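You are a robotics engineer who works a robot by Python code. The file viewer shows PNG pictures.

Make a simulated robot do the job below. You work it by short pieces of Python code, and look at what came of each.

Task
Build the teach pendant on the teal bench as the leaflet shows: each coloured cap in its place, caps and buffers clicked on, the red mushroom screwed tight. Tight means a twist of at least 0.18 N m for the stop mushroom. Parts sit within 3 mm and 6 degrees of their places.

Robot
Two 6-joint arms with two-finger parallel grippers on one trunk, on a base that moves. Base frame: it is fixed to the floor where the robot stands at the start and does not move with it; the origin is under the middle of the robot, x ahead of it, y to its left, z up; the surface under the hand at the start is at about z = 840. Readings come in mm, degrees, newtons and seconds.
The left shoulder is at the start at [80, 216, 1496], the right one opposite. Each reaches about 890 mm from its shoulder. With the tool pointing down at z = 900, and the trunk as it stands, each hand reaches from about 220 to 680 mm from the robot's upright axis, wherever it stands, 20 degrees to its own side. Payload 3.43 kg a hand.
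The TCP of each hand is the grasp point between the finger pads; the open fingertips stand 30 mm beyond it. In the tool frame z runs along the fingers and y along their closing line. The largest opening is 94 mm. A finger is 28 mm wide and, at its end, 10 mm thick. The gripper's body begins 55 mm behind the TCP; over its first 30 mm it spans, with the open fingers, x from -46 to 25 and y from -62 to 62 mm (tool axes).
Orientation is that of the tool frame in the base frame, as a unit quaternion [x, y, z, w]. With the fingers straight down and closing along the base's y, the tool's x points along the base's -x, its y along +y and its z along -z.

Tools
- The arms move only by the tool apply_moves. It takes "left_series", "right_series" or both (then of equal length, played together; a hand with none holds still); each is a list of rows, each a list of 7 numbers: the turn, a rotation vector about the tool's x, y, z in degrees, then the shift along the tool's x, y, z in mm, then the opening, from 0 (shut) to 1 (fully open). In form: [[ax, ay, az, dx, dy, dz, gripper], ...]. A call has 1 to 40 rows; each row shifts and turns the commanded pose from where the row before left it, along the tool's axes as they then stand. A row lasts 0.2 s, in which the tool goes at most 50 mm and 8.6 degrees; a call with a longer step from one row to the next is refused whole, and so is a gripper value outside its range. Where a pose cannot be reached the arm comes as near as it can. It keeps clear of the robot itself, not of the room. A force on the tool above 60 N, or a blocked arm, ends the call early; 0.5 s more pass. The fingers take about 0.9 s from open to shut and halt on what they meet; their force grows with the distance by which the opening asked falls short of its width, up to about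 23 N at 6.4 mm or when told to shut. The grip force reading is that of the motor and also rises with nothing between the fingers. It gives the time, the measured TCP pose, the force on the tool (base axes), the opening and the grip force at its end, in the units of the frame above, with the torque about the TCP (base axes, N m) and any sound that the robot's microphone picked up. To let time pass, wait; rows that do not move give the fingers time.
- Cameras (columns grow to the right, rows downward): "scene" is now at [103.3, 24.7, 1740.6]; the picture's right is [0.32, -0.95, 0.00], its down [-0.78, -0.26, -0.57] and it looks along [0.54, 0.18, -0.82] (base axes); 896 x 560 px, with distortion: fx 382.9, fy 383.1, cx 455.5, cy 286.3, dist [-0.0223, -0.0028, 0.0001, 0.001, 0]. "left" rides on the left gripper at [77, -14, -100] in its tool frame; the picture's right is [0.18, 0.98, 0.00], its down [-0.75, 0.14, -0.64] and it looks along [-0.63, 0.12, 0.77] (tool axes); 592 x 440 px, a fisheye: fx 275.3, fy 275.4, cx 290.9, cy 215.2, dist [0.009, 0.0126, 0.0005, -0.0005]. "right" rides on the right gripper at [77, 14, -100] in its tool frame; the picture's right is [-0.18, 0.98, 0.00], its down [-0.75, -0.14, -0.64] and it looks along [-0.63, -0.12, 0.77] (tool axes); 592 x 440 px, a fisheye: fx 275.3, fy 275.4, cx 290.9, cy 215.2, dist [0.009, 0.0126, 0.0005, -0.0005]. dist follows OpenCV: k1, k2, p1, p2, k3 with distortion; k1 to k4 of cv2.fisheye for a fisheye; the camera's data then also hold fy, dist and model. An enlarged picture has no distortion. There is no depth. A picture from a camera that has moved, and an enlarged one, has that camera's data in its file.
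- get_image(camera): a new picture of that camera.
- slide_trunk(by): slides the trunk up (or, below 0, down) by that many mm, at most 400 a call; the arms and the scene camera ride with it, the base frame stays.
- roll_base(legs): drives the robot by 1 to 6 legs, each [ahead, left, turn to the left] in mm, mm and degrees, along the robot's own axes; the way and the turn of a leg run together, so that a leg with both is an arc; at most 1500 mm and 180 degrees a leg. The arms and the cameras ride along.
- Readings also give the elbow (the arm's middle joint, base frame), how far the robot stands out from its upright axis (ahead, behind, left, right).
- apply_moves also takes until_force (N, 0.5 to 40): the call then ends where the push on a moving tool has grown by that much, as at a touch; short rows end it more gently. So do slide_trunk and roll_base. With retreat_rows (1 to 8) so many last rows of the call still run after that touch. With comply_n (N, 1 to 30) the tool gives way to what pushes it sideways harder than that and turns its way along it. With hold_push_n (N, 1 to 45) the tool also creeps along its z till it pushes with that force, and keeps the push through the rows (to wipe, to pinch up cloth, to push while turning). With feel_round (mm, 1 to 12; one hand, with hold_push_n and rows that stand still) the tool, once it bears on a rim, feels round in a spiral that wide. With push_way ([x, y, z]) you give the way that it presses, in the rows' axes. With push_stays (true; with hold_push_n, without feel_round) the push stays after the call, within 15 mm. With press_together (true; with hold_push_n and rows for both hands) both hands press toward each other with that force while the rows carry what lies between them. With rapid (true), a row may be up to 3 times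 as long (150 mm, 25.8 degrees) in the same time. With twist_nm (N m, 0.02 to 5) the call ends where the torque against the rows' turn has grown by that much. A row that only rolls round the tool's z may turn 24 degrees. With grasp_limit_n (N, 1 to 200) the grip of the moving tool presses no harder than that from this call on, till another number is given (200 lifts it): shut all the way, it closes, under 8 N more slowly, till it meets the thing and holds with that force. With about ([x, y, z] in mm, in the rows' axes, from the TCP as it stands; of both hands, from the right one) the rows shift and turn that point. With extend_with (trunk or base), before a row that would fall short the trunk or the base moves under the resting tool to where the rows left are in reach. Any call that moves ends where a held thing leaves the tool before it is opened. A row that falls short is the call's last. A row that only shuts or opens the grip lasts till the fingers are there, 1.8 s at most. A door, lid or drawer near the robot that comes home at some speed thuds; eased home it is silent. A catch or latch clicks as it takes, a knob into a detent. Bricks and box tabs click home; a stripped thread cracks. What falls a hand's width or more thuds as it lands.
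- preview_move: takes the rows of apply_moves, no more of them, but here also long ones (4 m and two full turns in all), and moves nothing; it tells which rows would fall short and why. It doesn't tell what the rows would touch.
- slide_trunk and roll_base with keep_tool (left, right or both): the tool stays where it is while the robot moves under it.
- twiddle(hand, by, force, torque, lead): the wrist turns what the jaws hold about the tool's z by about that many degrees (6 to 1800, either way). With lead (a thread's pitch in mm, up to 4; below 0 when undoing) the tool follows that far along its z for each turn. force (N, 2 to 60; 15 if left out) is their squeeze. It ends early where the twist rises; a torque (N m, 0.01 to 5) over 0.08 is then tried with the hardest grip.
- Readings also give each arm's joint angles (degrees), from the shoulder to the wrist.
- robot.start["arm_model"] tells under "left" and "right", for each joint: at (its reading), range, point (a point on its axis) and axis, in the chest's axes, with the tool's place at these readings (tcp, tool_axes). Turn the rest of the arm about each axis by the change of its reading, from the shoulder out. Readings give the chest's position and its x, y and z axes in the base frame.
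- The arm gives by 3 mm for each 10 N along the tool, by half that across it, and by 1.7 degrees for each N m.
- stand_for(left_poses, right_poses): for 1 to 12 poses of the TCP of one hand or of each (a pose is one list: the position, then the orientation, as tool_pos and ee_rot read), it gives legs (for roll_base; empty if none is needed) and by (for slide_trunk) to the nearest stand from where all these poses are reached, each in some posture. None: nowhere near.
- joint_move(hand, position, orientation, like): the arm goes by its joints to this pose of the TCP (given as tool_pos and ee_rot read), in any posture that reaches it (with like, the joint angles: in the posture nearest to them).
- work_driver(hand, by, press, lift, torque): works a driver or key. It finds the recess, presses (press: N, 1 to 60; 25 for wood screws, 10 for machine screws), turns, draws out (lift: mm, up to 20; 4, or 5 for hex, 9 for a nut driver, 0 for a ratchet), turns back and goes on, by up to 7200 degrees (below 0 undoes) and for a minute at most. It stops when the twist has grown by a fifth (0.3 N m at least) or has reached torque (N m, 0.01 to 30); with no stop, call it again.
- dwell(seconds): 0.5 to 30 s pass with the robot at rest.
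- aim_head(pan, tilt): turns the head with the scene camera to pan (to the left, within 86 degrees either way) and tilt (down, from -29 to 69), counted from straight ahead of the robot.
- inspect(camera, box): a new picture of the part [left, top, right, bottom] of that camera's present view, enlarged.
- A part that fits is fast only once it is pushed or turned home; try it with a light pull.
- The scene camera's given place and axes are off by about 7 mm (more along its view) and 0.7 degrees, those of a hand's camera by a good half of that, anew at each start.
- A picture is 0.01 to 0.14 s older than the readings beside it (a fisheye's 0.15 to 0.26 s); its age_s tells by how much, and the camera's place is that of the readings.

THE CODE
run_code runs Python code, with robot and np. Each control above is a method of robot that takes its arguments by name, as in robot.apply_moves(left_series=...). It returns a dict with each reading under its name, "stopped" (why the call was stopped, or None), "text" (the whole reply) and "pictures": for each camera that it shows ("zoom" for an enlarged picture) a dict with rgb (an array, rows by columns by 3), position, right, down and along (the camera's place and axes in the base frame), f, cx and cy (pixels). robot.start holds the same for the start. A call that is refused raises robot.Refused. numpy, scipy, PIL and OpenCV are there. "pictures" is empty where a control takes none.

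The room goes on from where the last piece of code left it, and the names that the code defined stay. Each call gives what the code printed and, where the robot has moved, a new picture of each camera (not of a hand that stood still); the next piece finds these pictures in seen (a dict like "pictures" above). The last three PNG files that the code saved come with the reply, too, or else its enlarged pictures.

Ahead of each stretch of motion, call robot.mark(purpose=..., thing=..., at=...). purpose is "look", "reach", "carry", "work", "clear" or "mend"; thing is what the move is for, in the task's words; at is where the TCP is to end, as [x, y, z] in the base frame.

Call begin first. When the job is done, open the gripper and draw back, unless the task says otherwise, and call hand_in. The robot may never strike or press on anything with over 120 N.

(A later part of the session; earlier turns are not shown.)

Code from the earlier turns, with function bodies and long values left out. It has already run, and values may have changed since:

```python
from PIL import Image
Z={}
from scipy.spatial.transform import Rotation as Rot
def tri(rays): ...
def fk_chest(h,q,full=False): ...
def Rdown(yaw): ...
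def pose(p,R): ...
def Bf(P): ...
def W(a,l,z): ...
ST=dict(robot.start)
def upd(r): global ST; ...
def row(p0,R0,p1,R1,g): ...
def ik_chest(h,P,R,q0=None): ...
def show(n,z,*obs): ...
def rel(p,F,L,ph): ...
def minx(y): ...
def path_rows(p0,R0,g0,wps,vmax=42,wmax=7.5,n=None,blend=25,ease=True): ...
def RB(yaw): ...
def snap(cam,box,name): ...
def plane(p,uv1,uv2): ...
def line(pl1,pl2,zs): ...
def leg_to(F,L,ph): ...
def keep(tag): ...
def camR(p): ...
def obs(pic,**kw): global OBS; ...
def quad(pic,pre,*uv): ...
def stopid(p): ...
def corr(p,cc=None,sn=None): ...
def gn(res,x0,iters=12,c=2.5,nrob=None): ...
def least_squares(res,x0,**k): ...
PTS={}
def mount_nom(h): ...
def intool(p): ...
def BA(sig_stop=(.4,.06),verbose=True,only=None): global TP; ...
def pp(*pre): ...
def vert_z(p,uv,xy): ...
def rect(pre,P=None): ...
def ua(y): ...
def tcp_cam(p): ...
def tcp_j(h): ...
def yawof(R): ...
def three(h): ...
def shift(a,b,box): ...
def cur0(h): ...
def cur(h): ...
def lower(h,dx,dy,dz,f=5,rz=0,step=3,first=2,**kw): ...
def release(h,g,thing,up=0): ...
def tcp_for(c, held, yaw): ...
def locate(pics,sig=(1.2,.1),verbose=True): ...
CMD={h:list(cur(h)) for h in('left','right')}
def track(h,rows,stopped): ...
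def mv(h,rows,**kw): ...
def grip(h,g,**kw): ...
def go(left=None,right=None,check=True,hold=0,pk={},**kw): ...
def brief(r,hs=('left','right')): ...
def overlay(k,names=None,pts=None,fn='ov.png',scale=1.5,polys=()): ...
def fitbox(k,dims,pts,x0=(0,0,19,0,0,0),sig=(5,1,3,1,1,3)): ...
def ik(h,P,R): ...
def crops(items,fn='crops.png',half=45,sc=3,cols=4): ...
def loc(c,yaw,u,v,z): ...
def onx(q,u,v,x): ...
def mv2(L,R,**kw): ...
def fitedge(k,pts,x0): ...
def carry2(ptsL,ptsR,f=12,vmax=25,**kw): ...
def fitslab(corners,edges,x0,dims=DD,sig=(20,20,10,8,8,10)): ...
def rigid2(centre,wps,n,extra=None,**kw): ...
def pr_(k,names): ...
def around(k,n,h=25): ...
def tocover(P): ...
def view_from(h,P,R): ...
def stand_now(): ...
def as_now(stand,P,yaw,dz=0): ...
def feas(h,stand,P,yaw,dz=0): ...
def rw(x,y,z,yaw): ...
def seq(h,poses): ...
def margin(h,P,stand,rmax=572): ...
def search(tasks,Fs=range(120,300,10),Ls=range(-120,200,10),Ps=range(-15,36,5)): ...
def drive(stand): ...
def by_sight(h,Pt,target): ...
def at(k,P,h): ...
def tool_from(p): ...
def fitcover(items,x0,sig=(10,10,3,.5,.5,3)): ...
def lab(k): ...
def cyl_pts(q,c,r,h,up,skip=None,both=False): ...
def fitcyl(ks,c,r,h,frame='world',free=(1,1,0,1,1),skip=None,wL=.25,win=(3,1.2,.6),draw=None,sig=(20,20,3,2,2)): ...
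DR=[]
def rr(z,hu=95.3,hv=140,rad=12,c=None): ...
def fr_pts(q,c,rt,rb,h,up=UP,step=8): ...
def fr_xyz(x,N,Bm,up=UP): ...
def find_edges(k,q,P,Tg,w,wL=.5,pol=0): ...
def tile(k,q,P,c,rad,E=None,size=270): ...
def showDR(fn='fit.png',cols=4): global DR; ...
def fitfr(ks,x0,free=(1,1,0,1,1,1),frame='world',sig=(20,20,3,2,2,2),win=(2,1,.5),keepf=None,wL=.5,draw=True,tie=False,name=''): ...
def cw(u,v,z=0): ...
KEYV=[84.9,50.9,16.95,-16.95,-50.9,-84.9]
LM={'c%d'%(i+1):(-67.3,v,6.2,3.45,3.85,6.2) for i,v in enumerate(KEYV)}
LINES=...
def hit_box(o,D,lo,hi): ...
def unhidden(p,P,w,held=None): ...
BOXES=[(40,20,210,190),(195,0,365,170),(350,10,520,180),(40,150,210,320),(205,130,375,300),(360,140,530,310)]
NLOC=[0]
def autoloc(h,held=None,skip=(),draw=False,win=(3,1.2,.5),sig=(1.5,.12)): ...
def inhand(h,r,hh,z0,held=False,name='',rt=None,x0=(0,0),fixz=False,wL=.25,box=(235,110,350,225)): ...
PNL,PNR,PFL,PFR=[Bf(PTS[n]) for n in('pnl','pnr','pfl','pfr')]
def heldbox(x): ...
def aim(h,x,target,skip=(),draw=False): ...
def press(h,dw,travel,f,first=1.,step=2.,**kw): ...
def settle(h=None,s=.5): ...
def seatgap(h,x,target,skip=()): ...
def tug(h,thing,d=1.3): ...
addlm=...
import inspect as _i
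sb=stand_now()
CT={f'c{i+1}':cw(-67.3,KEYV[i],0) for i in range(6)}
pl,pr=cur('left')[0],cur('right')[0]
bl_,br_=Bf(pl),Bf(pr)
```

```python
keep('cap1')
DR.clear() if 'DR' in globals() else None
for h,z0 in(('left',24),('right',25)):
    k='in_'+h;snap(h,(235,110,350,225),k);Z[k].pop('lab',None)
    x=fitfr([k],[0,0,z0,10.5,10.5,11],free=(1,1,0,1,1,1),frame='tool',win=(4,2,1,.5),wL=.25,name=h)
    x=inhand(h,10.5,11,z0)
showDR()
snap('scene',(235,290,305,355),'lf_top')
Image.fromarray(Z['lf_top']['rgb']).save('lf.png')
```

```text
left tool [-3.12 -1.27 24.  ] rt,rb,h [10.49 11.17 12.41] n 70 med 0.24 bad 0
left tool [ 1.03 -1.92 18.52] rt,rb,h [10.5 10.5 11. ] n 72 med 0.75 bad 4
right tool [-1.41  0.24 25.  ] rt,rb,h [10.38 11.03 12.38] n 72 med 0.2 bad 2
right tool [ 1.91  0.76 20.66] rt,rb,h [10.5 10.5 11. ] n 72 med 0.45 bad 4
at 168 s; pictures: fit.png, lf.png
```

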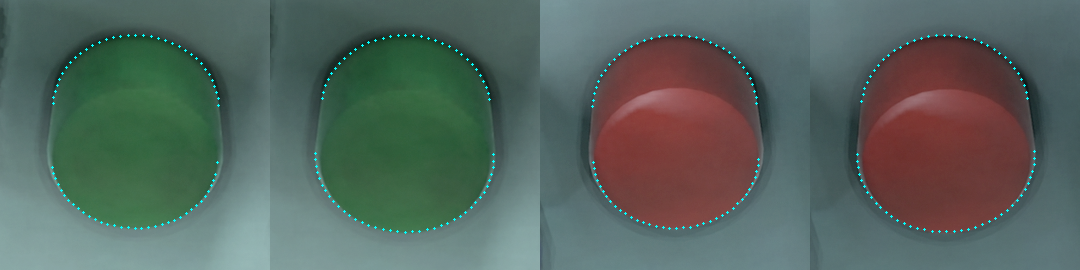

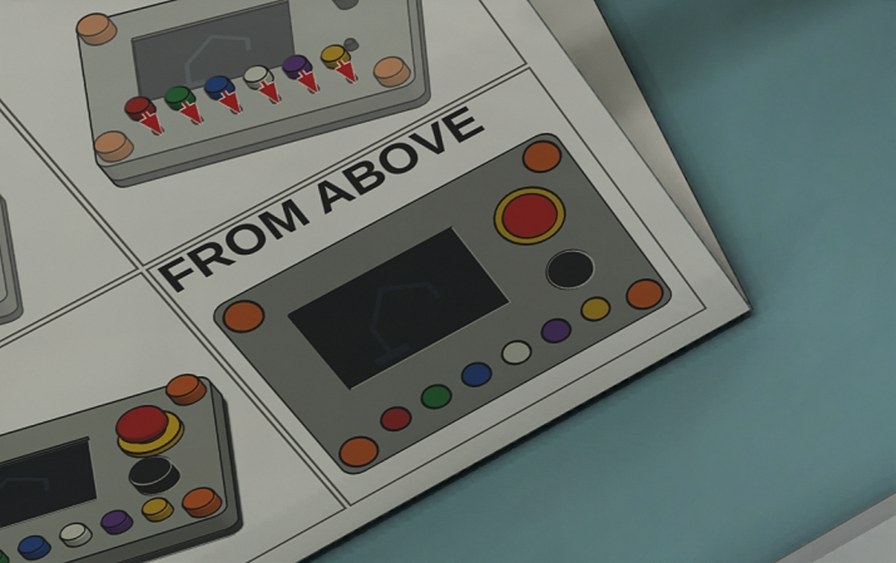

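```python
robot.mark(purpose='reach',thing='green cap and red cap',at=(cur('left')[0]+[0,0,-1]).tolist())
r=mv2([[0,0,0,-1.5,-1.4,1,.42],[0,0,0,0,0,0,0]],[[0,0,0,0,.4,2,.42],[0,0,0,0,0,0,0]])
def capfit(h,z0,x0=(0,0),free=(1,1,0,1,1,1),held=True,rt=10.35,rb=11.,hh=12.2):
    k='in_'+h;snap(h,(235,110,350,225),k);Z[k].pop('lab',None)
    keepf=(lambda q,P,N,Bm:np.abs(N[:,1])<.6) if held else None
    return fitfr([k],[x0[0],x0[1],z0,rt,rb,hh],free=free,frame='tool',win=(3,1.5,1,.5),keepf=keepf,wL=.25,name=h)
```

```text
t=169.1 left B=[519.3 248.2 875.6] yaw=-89.06 tilt=[ 0.17 -0.1 ] F=[-0.2  0.3  0.4] T=[ 0.01 -0.01  0.03] w=21.0 gf=22.4 right B=[831.4  19.5 875.7] yaw=-79.88 tilt=[ 0.07 -0.13] F=[-0.2  0.1  0.2] T=[ 0.02  0.02 -0.04] w=20.4 gf=22.7
at 169 s; pictures: scene, right, left
```

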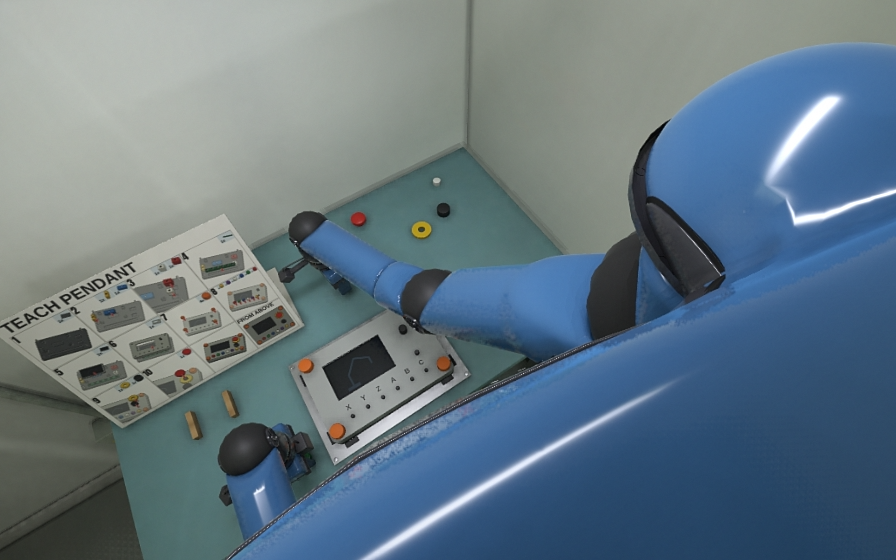

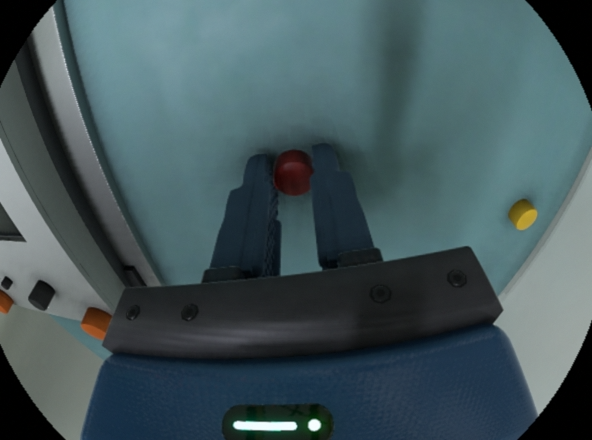

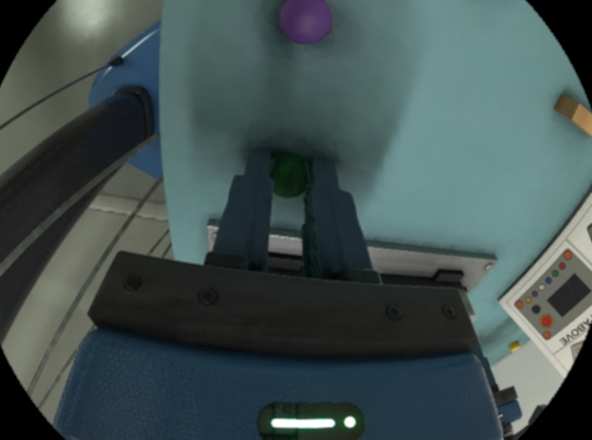

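```python
DR.clear()
xl=capfit('left',22.2,free=(1,1,0,0,0,0));xr=capfit('right',22.3,free=(1,1,0,0,0,0));showDR()
STEM={c:CT[c]+[0,0,6.2] for c in CT}
def hoverpos(c,x,yaw,gap=6):
    t=tcp_for(Bf(c),x,yaw);t[2]=c[2]+gap+x[2]+x[5];return t
tl=hoverpos(STEM['c2'],xl,-89);print(tl)
b=Bf(cur('left')[0])
robot.mark(purpose='carry',thing='green cap',at=W(*tl).tolist())
r=go(left=[(W(b[0],b[1],952),RB(-89),0),(W(tl[0],tl[1],952),RB(-89),0),(W(*tl),RB(-89),0)],pk=dict(vmax=35,blend=20),hold=2)
```

```text
left tool [-0.48 -0.19 22.2 ] rt,rb,h [10.35 11.   12.2 ] n 30 med 0.4 bad 0
right tool [-1.17  0.04 22.3 ] rt,rb,h [10.35 11.   12.2 ] n 30 med 0.35 bad 0
[530.34  91.67 932.3 ]
t=171.6 left B=[529.2  91.8 932.2] yaw=-89.05 tilt=[ 0.11 -0.12] F=[-0.1 -0.4  0.6] T=[-0.02 -0.02  0.  ] w=21.0 gf=22.6 
 miss {'left': (array([-1.1,  0.1, -0.1]), array([-0.11, -0.13,  0.05]))}
at 172 s; pictures: scene, left, fit.png
```

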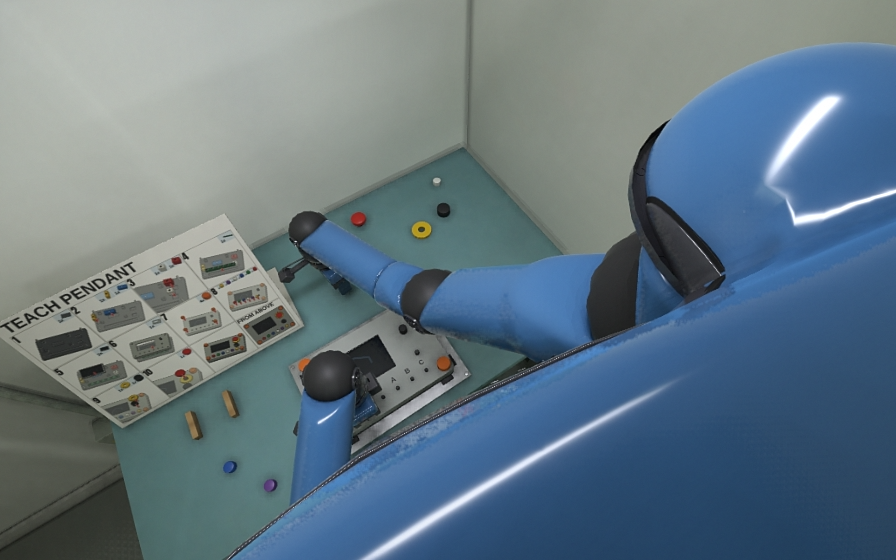

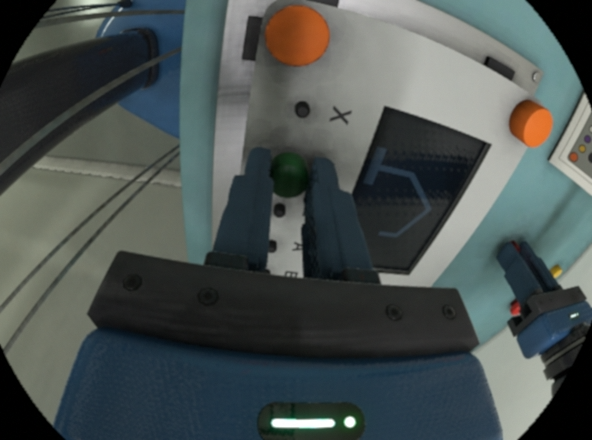

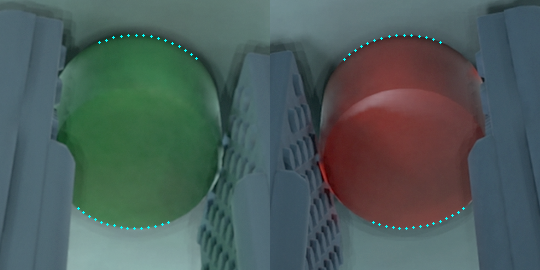

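```python
def aimcap(h,x,c,draw=True,skip=()):
    DR.clear()
    x=capfit(h,x[2],x0=x[:2],free=(1,1,0,0,0,0),rt=x[3],rb=x[4],hh=x[5])
    x2=capfit(h,x[2],x0=x[:2],free=(1,1,1,0,0,0),rt=x[3],rb=x[4],hh=x[5])
    Pt,Rt,ks=autoloc(h,held=heldbox(x),skip=skip,draw=draw)
    d=Rt.T@(np.array(STEM[c])-Pt)-np.r_[x[:2],x[2]+x[5]];dw=Bf(Rt@d);print('  offset tool',d.round(2),'bench',dw.round(2));return x,dw,Rt
xl,dl_,Rt=aimcap('left',xl,'c2');showDR()
snap('left',(240,90,340,230),'g_h');Image.fromarray((255*(Z['g_h']['rgb']/255.)**.6).astype(np.uint8)).save('gh.png')
```

```text
left tool [-0.43 -0.19 22.2 ] rt,rb,h [10.35 11.   12.2 ] n 30 med 0.68 bad 0
left tool [-0.02 -0.29 21.52] rt,rb,h [10.35 11.   12.2 ] n 30 med 0.18 bad 0
loc left [529.47  91.76 929.64] yaw -88.98 tilt [0.27 0.21] d [-1.55  0.15  0.84  0.21  0.3   0.07] {'bfl': (42, 0.07), 'bnl': (29, 0.17), 'c1': (45, 0.06), 'c3': (44, 0.09), 'c4': (14, 0.13), 'of': (35, 0.05), 'ol': (34, 0.09), 'on': (13, 0.07), 'wf': (36, 0.07), 'wl': (35, 0.11), 'wn': (39, 0.24)}
  offset tool [-0.3   0.68  3.34] bench [ 0.7  -0.27 -3.34]
at 172 s; pictures: loc.png, fit.png, gh.png
```

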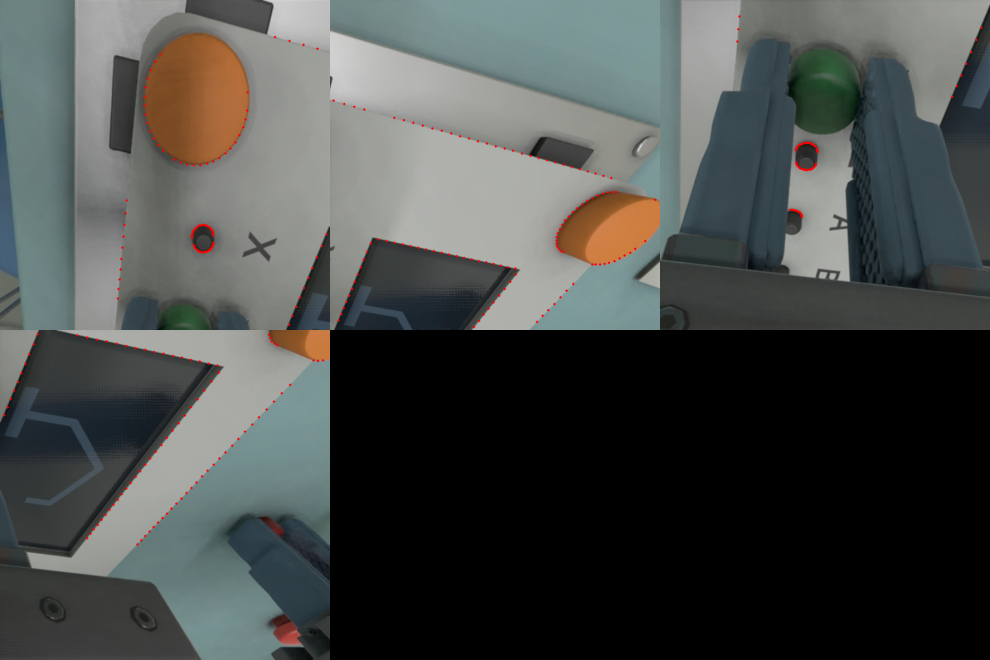

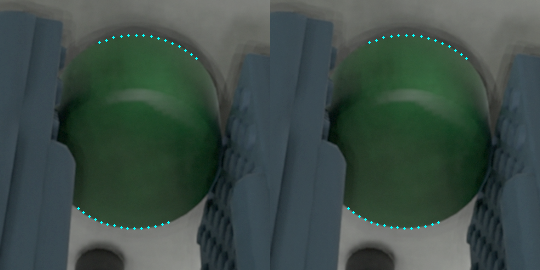

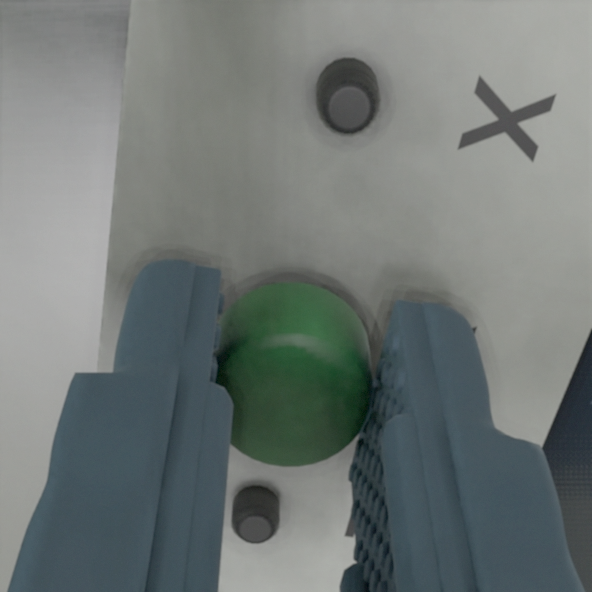

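```python
robot.mark(purpose='work',thing='green cap',at=(cur('left')[0]+[0,0,-10]).tolist())
r=press('left',[.75,-.45,0],17,15,first=.8)
snapped='snap' in r['text'] or 'click' in r['text']
if snapped: r=tug('left','green cap')
```

```text
t=173.9 left B=[530.4  91.6 922.1] yaw=-89.04 tilt=[ 0.34 -0.1 ] F=[-1.1  2.5 12.3] T=[ 0.04  0.03 -0.04] w=21.0 gf=23.0 heard: snap
t=175.0 left B=[531.   91.3 922.2] yaw=-89.03 tilt=[0.29 0.09] F=[-0.   3.9 11.9] T=[ 0.11  0.01 -0.03] w=21.0 gf=23.1
at 175 s; pictures: scene, left
```

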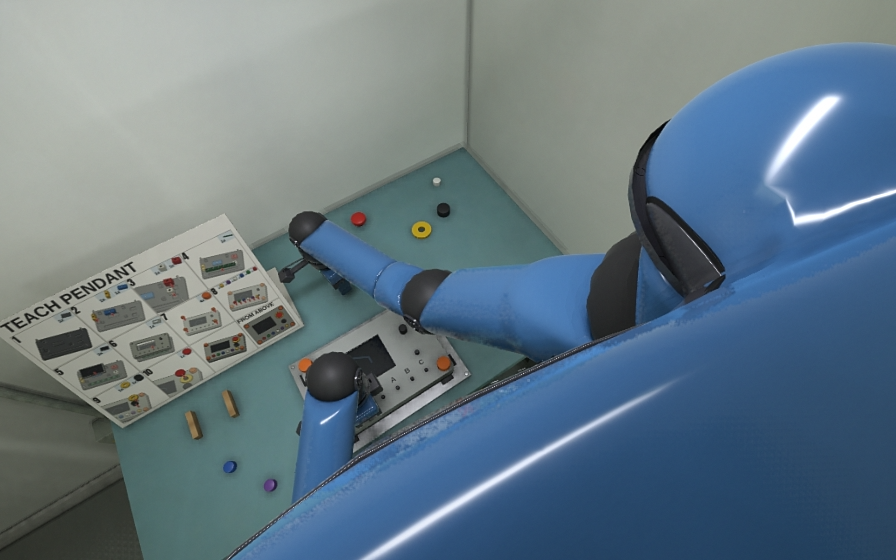

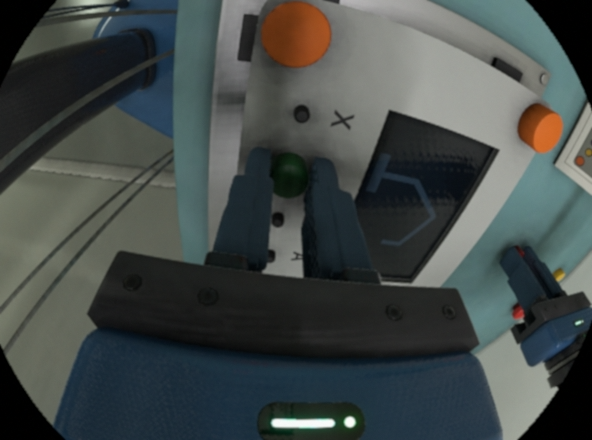

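```python
r=tug('left','green cap',d=5.2)
```

```text
t=176.1 left B=[530.   90.9 920.7] yaw=-89.00 tilt=[ 0.15 -0.  ] F=[-0.4  0.1 -1.1] T=[ 0.02 -0.04  0.02] w=21.0 gf=23.2
at 176 s; pictures: scene
```

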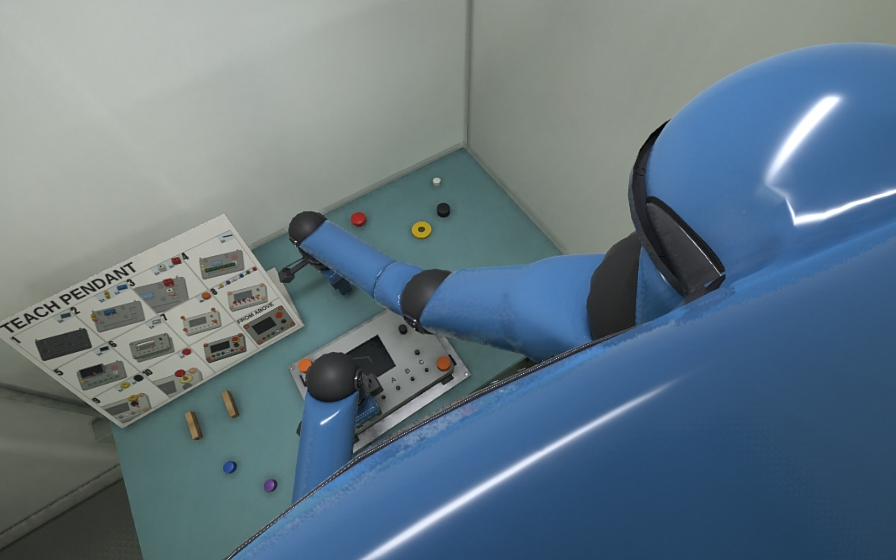

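```python
r=tug('left','green cap',d=1.0)
```

```text
t=177.2 left B=[530.3  91.  920.7] yaw=-89.13 tilt=[ 0.19 -0.03] F=[-0.9 -0.6 -5.4] T=[-0.05 -0.01  0.03] w=21.0 gf=23.3
at 177 s; pictures: scene
```

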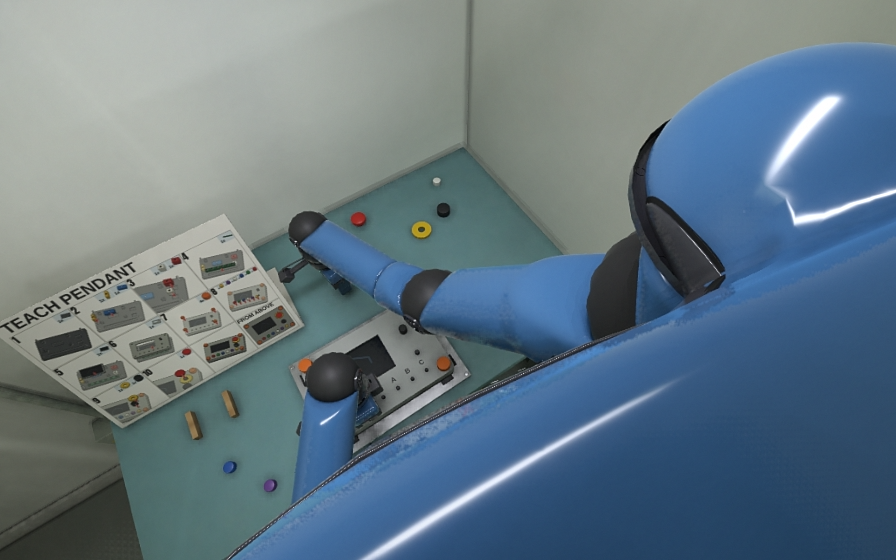

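```python
release('left',.38,'green cap',up=30)
CMD['left'][0]=cur('left')[0]+[0,0,1.5]
LM.pop('c2')
tr=hoverpos(STEM['c1'],xr,-89,gap=6.5);b=Bf(cur('left')[0]);c=Bf(cur('right')[0])
robot.mark(purpose='carry',thing='red cap (left hand reaches for the blue cap)',at=W(*tr).tolist())
r=go(left=[(W(b[0],b[1],956),RB(-89),.38),(W(580,370,950),RB(-89),.38),(W(584.4,384.6,905),RB(-89),.38),(W(584.4,384.6,876),RB(-89),.38)],
     right=[(W(c[0],c[1],958),RB(-80),0),(W(tr[0],tr[1],956),RB(-89),0),(W(*tr),RB(-89),0)],pk=dict(vmax=35,blend=20),hold=2)
```

```text
t=178.6 left B=[530.   91.1 920.9] yaw=-89.07 tilt=[ 0.27 -0.11] F=[-0.2 -0.7 -0.2] T=[-0.02  0.02  0.03] w=36.0 gf=0.0 
t=182.0 left B=[583.4 384.1 877.9] yaw=-89.05 tilt=[-0.11  0.12] F=[0.3 0.3 0.4] T=[ 0.01 -0.    0.  ] w=36.0 gf=0.0 right B=[530.  125.7 934.3] yaw=-89.09 tilt=[-0.2  -0.03] F=[0.5 0.4 0.4] T=[-0.02 -0.   -0.01] w=20.4 gf=22.9 
 miss {'left': (array([-1. , -0.5,  1.9]), array([0.11, 0.12, 0.05])), 'right': (array([ 0.2, -0.6,  1.4]), array([ 0.2 , -0.03,  0.09]))}
at 182 s; pictures: scene, right, left
```

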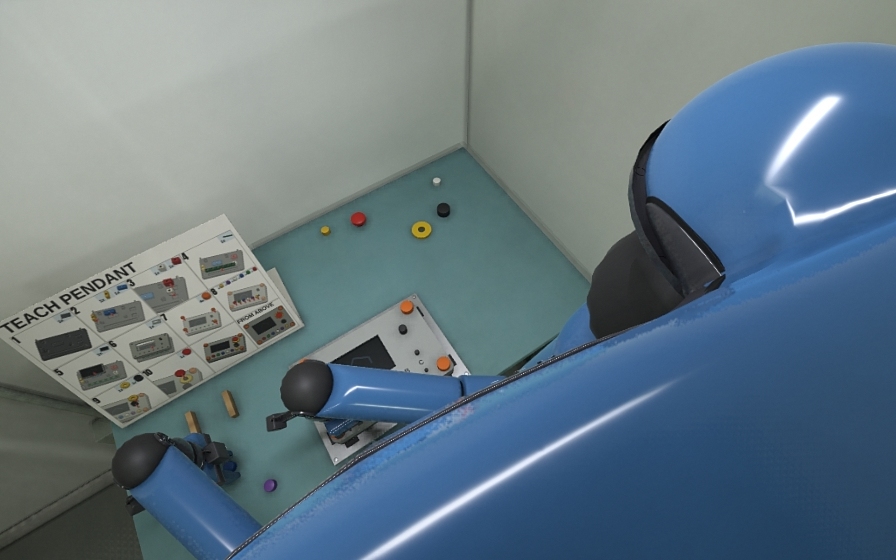

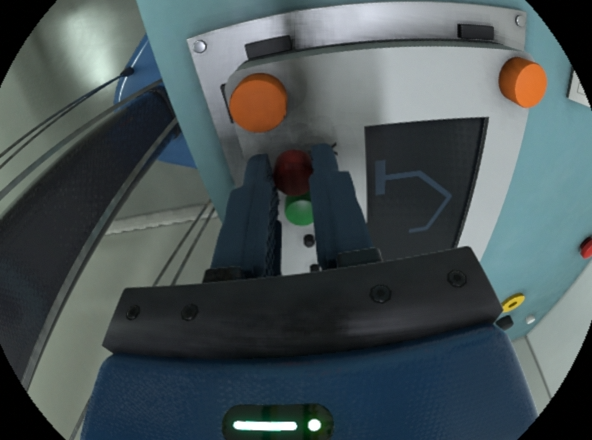

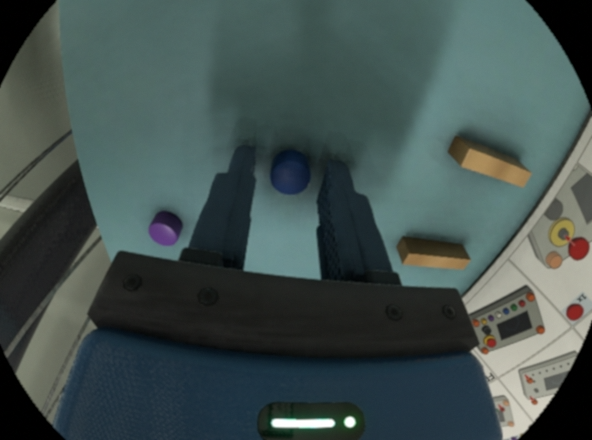

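```python
xr,dr_,Rt=aimcap('right',xr,'c1')
xl=capfit('left',24,free=(1,1,1,0,0,0),held=False)
xl2=capfit('left',xl[2],x0=xl[:2],free=(1,1,0,1,1,1),held=False);showDR()
```

```text
right tool [-1.15 -0.   22.3 ] rt,rb,h [10.35 11.   12.2 ] n 30 med 0.41 bad 0
right tool [-0.83  0.02 21.79] rt,rb,h [10.35 11.   12.2 ] n 30 med 0.15 bad 0
loc right [530.12 124.64 932.02] yaw -88.79 tilt [0.13 0.06] d [-0.63 -0.12  0.41  0.22  0.3  -0.09] {'bfl': (29, 0.12), 'bnl': (48, 0.15), 'c3': (22, 0.19), 'of': (32, 0.04), 'ol': (24, 0.25), 'on': (4, 0.25), 'wf': (31, 0.03), 'wl': (34, 0.03), 'wn': (15, 0.49)}
  offset tool [ 1.66 -0.32  5.62] bench [-0.35  1.66 -5.62]
left tool [ 0.29  0.8  24.51] rt,rb,h [10.35 11.   12.2 ] n 71 med 0.32 bad 4
left tool [ 0.28  0.8  24.51] rt,rb,h [10.34 10.94 12.38] n 71 med 0.28 bad 3
at 182 s; pictures: loc.png, fit.png
```

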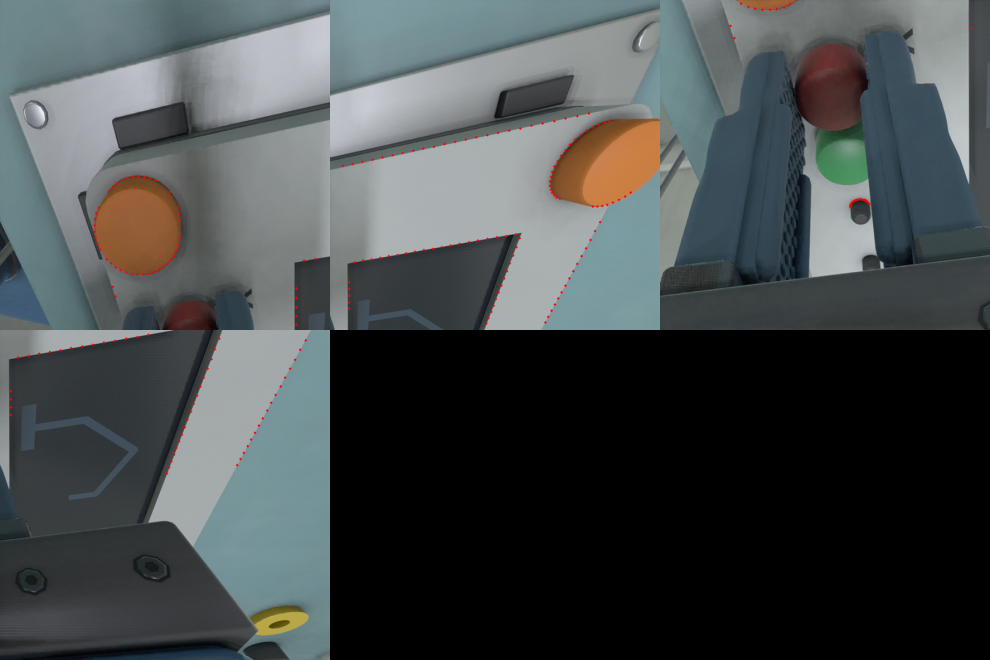

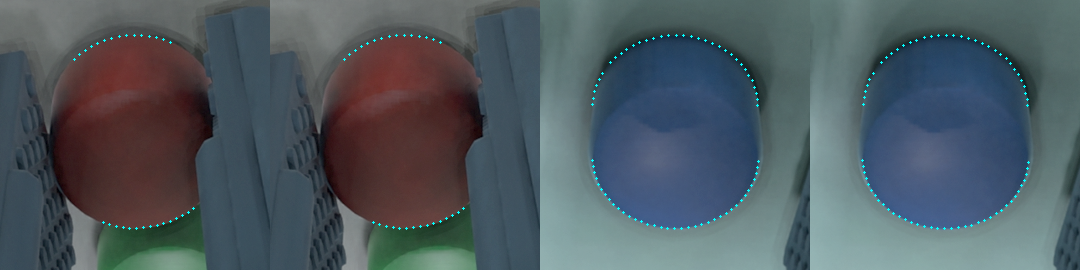

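```python
robot.mark(purpose='work',thing='red cap',at=(cur('right')[0]+[0,0,-12]).tolist())
r=press('right',[-.35,1.55,0],23,14,first=1.5)
if 'snap' in r['text'] and r['stopped']: r=tug('right','red cap')
robot.mark(purpose='reach',thing='blue cap',at=(cur('left')[0]+[0,0,-2.3]).tolist())
r=mv('left',[[0,0,0,.3,.8,2.3,.38],[0,0,0,0,0,0,0]])
```

```text
t=184.8 right B=[529.4 127.9 919.3] yaw=-89.13 tilt=[-0.03 -0.04] F=[ 0.6 -0.3 -1.1] T=[-0.01 -0.06 -0.03] w=20.4 gf=23.1 heard: snap | stopped in row 11 (right hand): the force on the tool changed by as much as was asked; the commanded pose now lies on the row's line, as far along as the tool got
t=185.8 right B=[529.5 128.  919.5] yaw=-89.15 tilt=[-0.07 -0.13] F=[-0.4 -2.7 -3.7] T=[-0.04 -0.09 -0.05] w=20.4 gf=23.3 
t=186.7 left B=[584.  383.7 876.1] yaw=-89.05 tilt=[-0.12  0.13] F=[0.4 0.  0. ] T=[ 0.   -0.02  0.02] w=21.0 gf=23.1
at 187 s; pictures: scene, right, left
```

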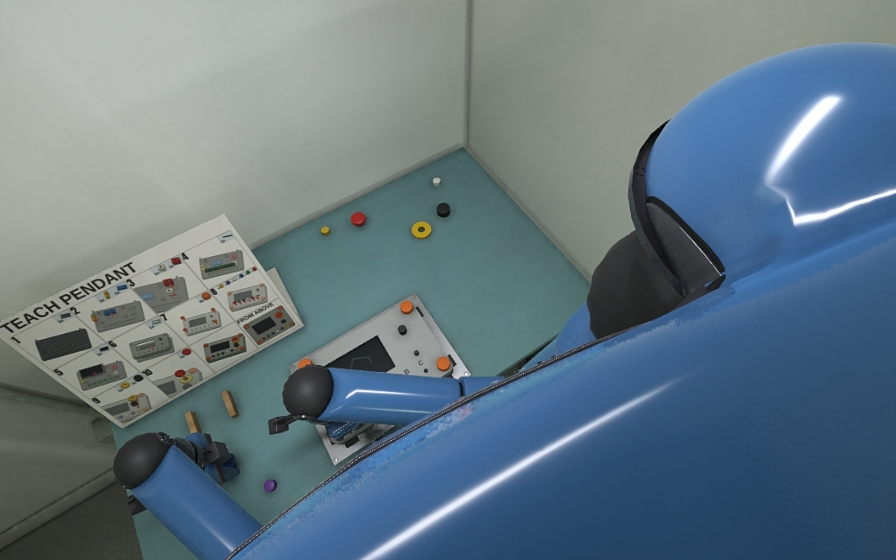

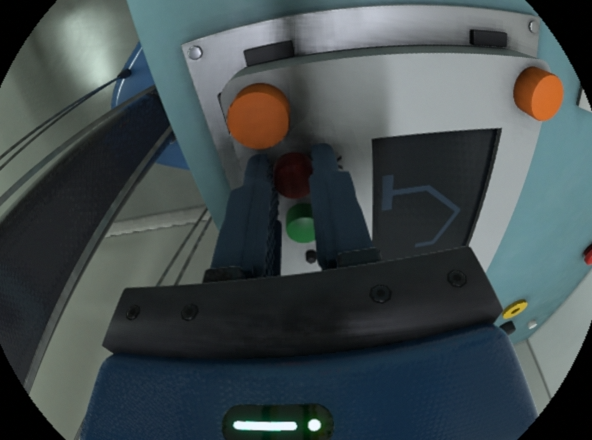

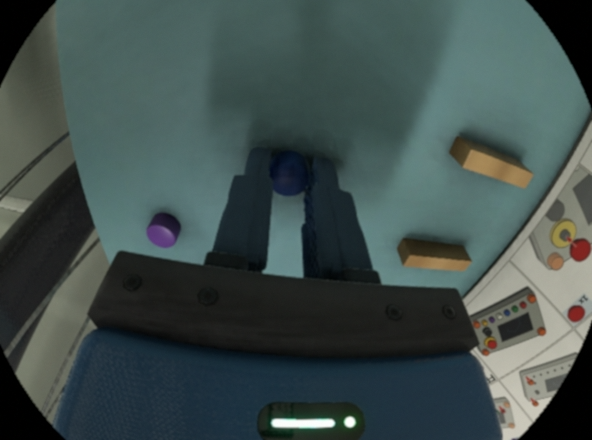

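```python
tasks=[('right',p) for p in [(994,-349),(1010,-12),(872,-228),(896,-310),(985,-102),(530.7,23.3),(531.3,-44.6),(575,-47),(634,-47)]]
print(search(tasks,Fs=range(200,310,5),Ls=range(-260,100,10),Ps=range(0,65,5)))
print({k:ST[k] for k in ST if 'stands' in k or 'chest' in k or 'trunk' in k or 'robot x' in k or 'elbow' in k})
```

```text
[(-74, 300, 60, 0), (-61, 295, 60, 5), (-49, 290, 50, 10), (-33, 290, 30, 15), (-17, 290, 20, 20), (-8, 285, 10, 25), (1, 280, -10, 30), (8, 280, -40, 35), (13, 270, -40, 40), (18, 275, -90, 45), (22, 275, -120, 50), (29, 270, -120, 55), (32, 280, -170, 60)]
{'left_elbow': [175.8, 347.5, 1082.5], 'right_elbow': [373.9, -3.1, 1084.6], 'trunk travel left (down, up)': [-777.0, 63.0], 'robot x, y, heading': [198.1, 122.4, 25.2], 'stands out': [431.0, 378.0, 415.0, 350.0], 'chest position': [202.1, 120.4, 1445.4], 'chest axes': [[0.9035, 0.4286, -0.0003], [-0.4286, 0.9035, 0.0003], [0.0004, -0.0002, 1.0]]}
at 187 s; pictures: none, as the robot has not moved
```

```python
print(robot.start['stands out'])
def q7(P,yaw): return list(map(float,np.r_[W(*P),Rot.from_matrix(RB(yaw)).as_quat()]))
poses=[q7((994,-349,876),-45),q7((1010,-12,876),-45),q7((1010,-12,900),-45),q7((985,-102,885),-45),q7((530.7,23.3,940),-89),q7((531.3,-44.6,940),-89),q7((575,-47,945),0),q7((634,-47,955),0),q7((872,-228,876),0)]
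s=robot.stand_for(right_poses=poses);print(s['text'] if s else s)
# reach envelope, by radius from the shoulder and height below the shoulder
for dz in (0,-20,-30,-40):
    out=[]
    for z in (876,900,930,945,955,965):
        ok=[]
        for rad in range(150,620,4):
            q,e=ik_chest('right',np.array([80+rad,-216,z-(1445.4+dz)]),np.diag([-1.,1,-1]),[0,20,0,90,0,-100,0])
            if e<.3: ok.append(rad)
        gaps=[(a,b) for a,b in zip(ok,ok[1:]) if b-a>4]
        out.append((z,ok[0] if ok else None,ok[-1] if ok else None,gaps))
    print(dz,out)
```

```text
[584.0, 332.0, 495.0, 310.0]
legs: None
by: None
0 [(876, 150, 578, []), (900, 150, 590, []), (930, 150, 606, []), (945, 150, 614, []), (955, 150, 618, []), (965, 150, 618, [])]
-20 [(876, 150, 590, []), (900, 150, 602, []), (930, 150, 618, []), (945, 150, 618, []), (955, 150, 618, []), (965, 150, 618, [(226, 378)])]
-30 [(876, 150, 594, []), (900, 150, 606, []), (930, 150, 618, []), (945, 150, 618, []), (955, 150, 618, [(226, 378)]), (965, 150, 618, [(190, 418)])]
-40 [(876, 150, 602, []), (900, 150, 614, []), (930, 150, 618, []), (945, 150, 618, [(226, 378)]), (955, 150, 618, [(190, 418)]), (965, 150, 618, [(162, 446)])]
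at 187 s; pictures: scene
```

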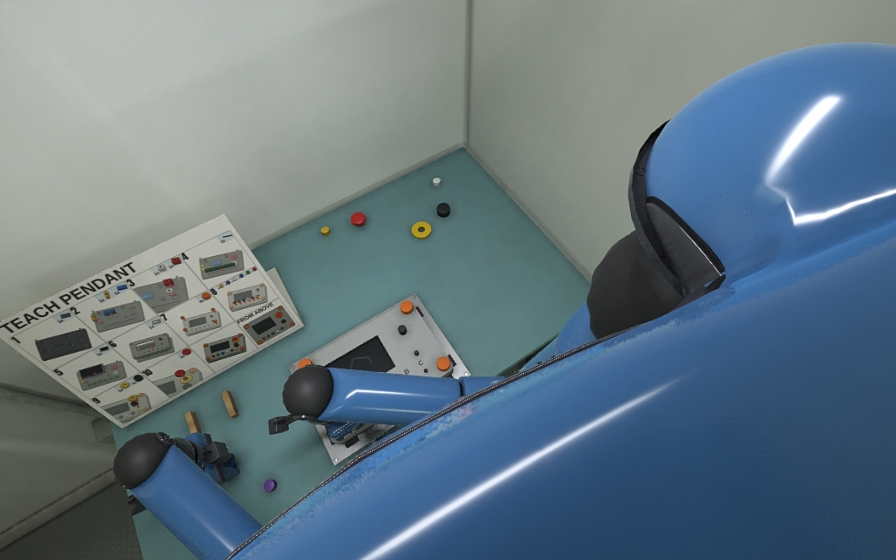

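```python
def test(stand,wps,dz,h='right'):
    p,R=CMD[h];rows=[]
    up=[(p+[0,0,30],R)]+[as_now(stand,P,yaw,dz) for P,yaw in wps]
    for p1,R1 in up: rows.append(row(p,R,p1,R1,.4));p,R=p1,R1
    return robot.preview_move(**{h+'_series':rows})['text']
for stand,dz in(((280,-10,30),-20),((278,-30,33),-15),((285,5,27),-25)):
    print(stand,dz,[round(margin(h,P,stand,rmax=578-dz*.6)) for h,P in tasks])
    for nm,w in(('w',[((700,-200,950),-45),((994,-349,920),-45),((994,-349,875),-45)]),('y',[((700,-200,950),-45),((1010,-12,920),-45),((1010,-12,875),-45)]),
                ('c4',[((700,-50,950),-89),((530.7,23.3,948),-89),((530.7,23.3,918),-89)]),('c6',[((700,-50,950),-89),((531.3,-44.6,948),-89),((531.3,-44.6,918),-89)]),
                ('kn',[((700,-100,950),0),((575,-47,950),0),((575,-47,918),0)]),('mu',[((700,-100,950),0),((634,-47,955),0),((634,-47,918),0)])):
        print('  ',nm,test(stand,w,dz)[:330])
```

```text
(280, -10, 30) -20 [20, 19, 153, 125, 59, 39, 5, 51, 98]
   w right hand would fall short: row 2, 3 (row 2: the arm would meet the robot's body; short by 71.0 mm and 3.0 degrees; another posture of the arm reaches the last pose; with extend_with the robot looks for a place from which the rows are in reach)
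   y right hand would fall short: row 2 (row 2: the arm would meet the robot's body; short by 71.0 mm and 3.0 degrees; another posture of the arm reaches the last pose; with extend_with the robot looks for a place from which the rows are in reach)
   c4 every row is in reach
   c6 every row is in reach
   kn every row is in reach
   mu every row is in reach
(278, -30, 33) -15 [26, 18, 144, 131, 61, 46, 9, 55, 99]
   w right hand would fall short: row 2, 3, 4 (row 2: the arm would meet the robot's body; short by 79.0 mm and 3.0 degrees; another posture of the arm reaches the last pose; with extend_with the robot looks for a place from which the rows are in reach)
   y right hand would fall short: row 2, 3 (row 2: the arm would meet the robot's body; short by 79.0 mm and 3.0 degrees; another posture of the arm reaches the last pose; with extend_with the robot looks for a place from which the rows are in reach)
   c4 every row is in reach
   c6 every row is in reach
   kn every row is in reach
   mu every row is in reach
(285, 5, 27) -25 [18, 20, 163, 124, 60, 32, 2, 49, 98]
   w right hand would fall short: row 2 (row 2: the arm would meet the robot's body; short by 50.0 mm and 3.0 degrees; another posture of the arm reaches the last pose; with extend_with the robot looks for a place from which the rows are in reach)
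   y right hand would fall short: row 2 (row 2: the arm would meet the robot's body; short by 50.0 mm and 3.0 degrees; another posture of the arm reaches the last pose; with extend_with the robot looks for a place from which the rows are in reach)
   c4 every row is in reach
   c6 every row is in reach
   kn every row is in reach
   mu every row is in reach
at 187 s; pictures: scene
```

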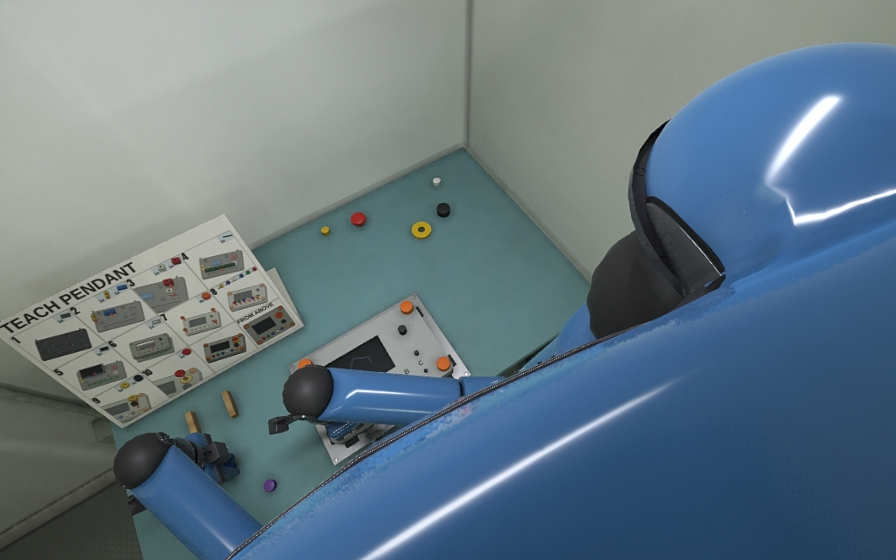

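```python
DR.clear();xl=capfit('left',22,free=(1,1,1,0,0,0))
release('right',.38,'red cap',up=30)
LM.pop('c1')
tl=hoverpos(STEM['c3'],xl,-89,gap=7);b=Bf(cur('left')[0]);c=Bf(cur('right')[0])
robot.mark(purpose='carry',thing='blue cap',at=W(*tl).tolist())
r=go(left=[(W(b[0],b[1],954),RB(-89),0),(W(tl[0],tl[1],954),RB(-89),0),(W(*tl),RB(-89),0)],
     right=[(W(c[0],c[1],957),RB(-89),.38),(W(629,-323,955),RB(-89),.38)],pk=dict(vmax=35,blend=20),hold=2)
if r: xl,dl_,Rt=aimcap('left',xl,'c3')
```

```text
left tool [ 0.82 -0.18 22.07] rt,rb,h [10.35 11.   12.2 ] n 30 med 0.26 bad 0
t=187.9 right B=[529.9 128.  919. ] yaw=-89.15 tilt=[ 0.01 -0.07] F=[ 0.   0.6 -0.2] T=[-0.04 -0.02 -0.04] w=36.0 gf=0.1 
t=191.9 left B=[529.8  56.3 932.4] yaw=-89.06 tilt=[-0.14  0.15] F=[ 0.3 -0.3 -0.2] T=[-0.01  0.   -0.01] w=21.0 gf=22.6 right B=[ 628.8 -323.4  956.7] yaw=-89.15 tilt=[-0.02 -0.03] F=[ 0.2  0.  -0.2] T=[-0.    0.02 -0.01] w=36.0 gf=0.0 
 miss {'left': (array([-0.9, -0.1, -0.8]), array([0.14, 0.15, 0.06])), 'right': (array([-0.2, -0.4,  1.7]), array([ 0.02, -0.03,  0.15]))}
left tool [ 0.84 -0.17 22.07] rt,rb,h [10.35 11.   12.2 ] n 30 med 0.28 bad 0
left tool [ 1.   -0.22 21.8 ] rt,rb,h [10.35 11.   12.2 ] n 30 med 0.19 bad 0
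loc left [531.11  55.98 931.15] yaw -89.20 tilt [-0.11  0.25] d [-0.9   0.15  0.76  0.09 -0.04  0.09] {'bfl': (5, 0.28), 'c4': (40, 0.05), 'c5': (12, 0.11), 'of': (49, 0.05), 'ol': (6, 0.07), 'on': (18, 0.16), 'wf': (43, 0.11), 'wl': (1, 0.43), 'wn': (49, 0.1), 'wr': (9, 0.27)}
  offset tool [ 0.26 -0.4   4.99] bench [-0.41  0.27 -4.98]
at 192 s; pictures: scene, right, left, loc.png
```

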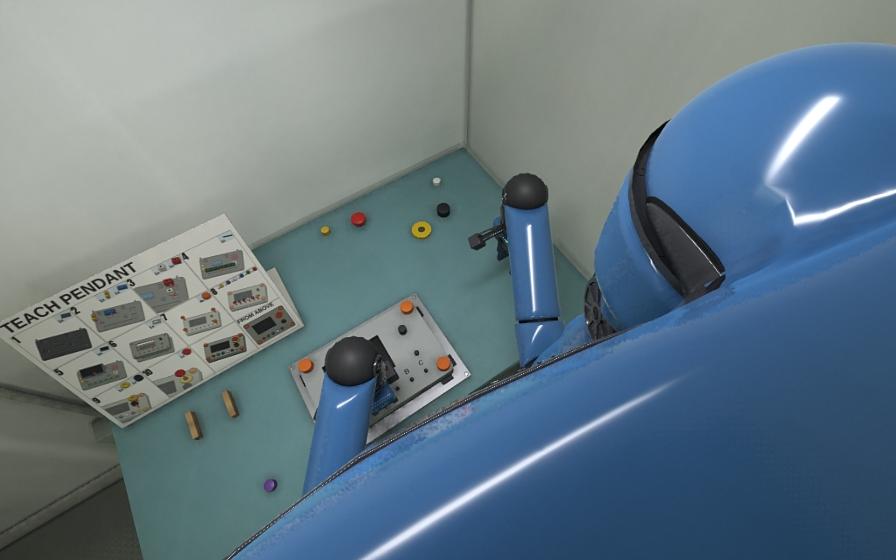

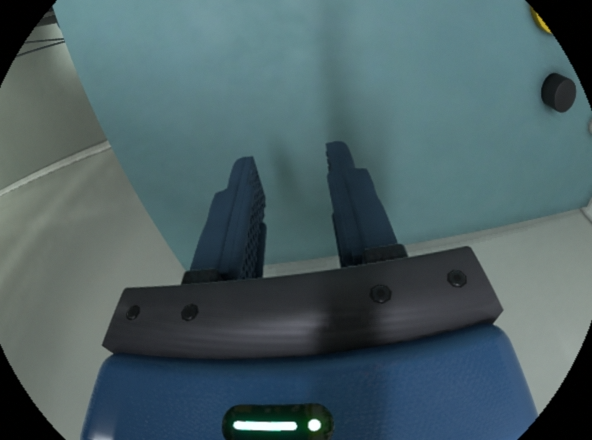

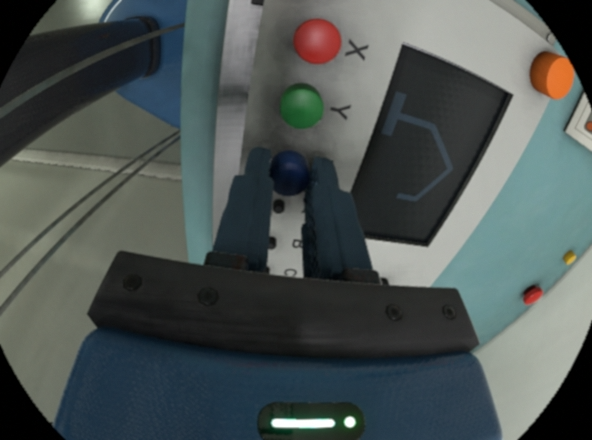

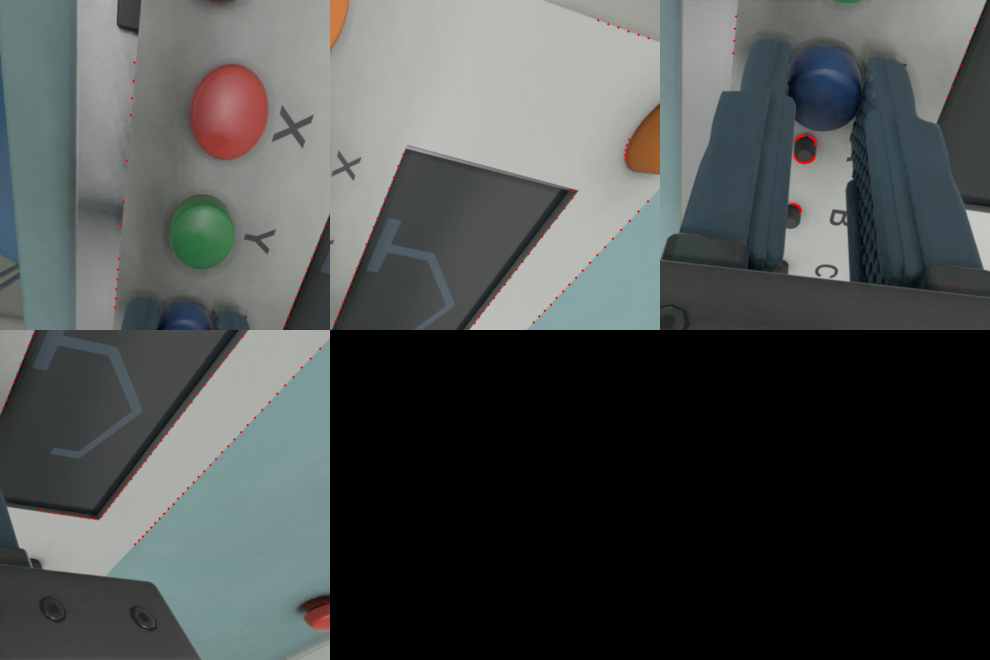

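```python
DR.clear();k='L%d_0'%NLOC[0]
for c in('c1','c2'):
    x=fitfr([k],np.r_[CT[c]+[0,0,12.2],10.35,11,12.2],free=(1,1,1,0,0,0),win=(2,1,.5),wL=.25,name=c);print(Bf(x[:3]-CT[c]).round(2))
showDR()
snap('right',(520,55,592,127),'knob1');Image.fromarray((255*(Z['knob1']['rgb']/255.)**.55).astype(np.uint8)).save('knob.png')
robot.mark(purpose='work',thing='blue cap',at=(cur('left')[0]+[0,0,-12]).tolist())
r=press('left',[-.4,.2,0],23,14,first=1.5)
if 'snap' in r['text'] and r['stopped']: r=tug('left','blue cap')
```

```text
Traceback (most recent call last):
  File "code150", line 4, in <module>
    x=fitfr([k],np.r_[CT[c]+[0,0,12.2],10.35,11,12.2],free=(1,1,1,0,0,0),win=(2,1,.5),wL=.25,name=c);print(Bf(x[:3]-CT[c]).round(2))
  File "code120", line 44, in fitfr
    for k,N,Bm,E,nr,pm in M: tile(k,Q[k],fr_xyz(x,N,Bm,up),x[:3]-up*x[5]/2,None)
                             ~~~~^^^^^^^^^^^^^^^^^^^^^^^^^^^^^^^^^^^^^^^^^^^^^^^
  File "code120", line 18, in tile
    u0=proj(q,c)[0];hf=np.abs(proj(q,P)-u0).max()*1.35 if rad is None else rad;sc=size/2/hf
                       ~~~~~~~~~~~~~~~~~~~~~~~~^^
ValueError: zero-size array to reduction operation maximum which has no identity
at 192 s; pictures: none, as the robot has not moved
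```

```python
DR.clear();k='L%d_0'%NLOC[0]
try:
    x=fitfr([k],np.r_[CT['c2']+[0,0,12.2],10.35,11,12.2],free=(1,1,1,0,0,0),win=(2,1,.5),wL=.25,name='c2');print(Bf(x[:3]-CT['c2']).round(2));showDR()
except Exception as e: print('fit failed',e)
snap('right',(520,55,592,127),'knob1');Image.fromarray((255*(Z['knob1']['rgb']/255.)**.55).astype(np.uint8)).save('knob.png')
robot.mark(purpose='work',thing='blue cap',at=(cur('left')[0]+[0,0,-12]).tolist())
r=press('left',[-.4,.2,0],23,14,first=1.5)
if 'snap' in r['text'] and r['stopped']: r=tug('left','blue cap')
```

```text
fit failed zero-size array to reduction operation maximum which has no identity
t=194.5 left B=[530.4  56.3 921. ] yaw=-89.01 tilt=[-0.14  0.15] F=[-0.2  0.4 -0.1] T=[-0.03 -0.02  0.01] w=20.9 gf=23.4 stopped in row 11 (left hand): the force on the tool changed by as much as was asked; the commanded pose now lies on the row's line, as far along as the tool got
at 195 s; pictures: scene, left, knob.png
```

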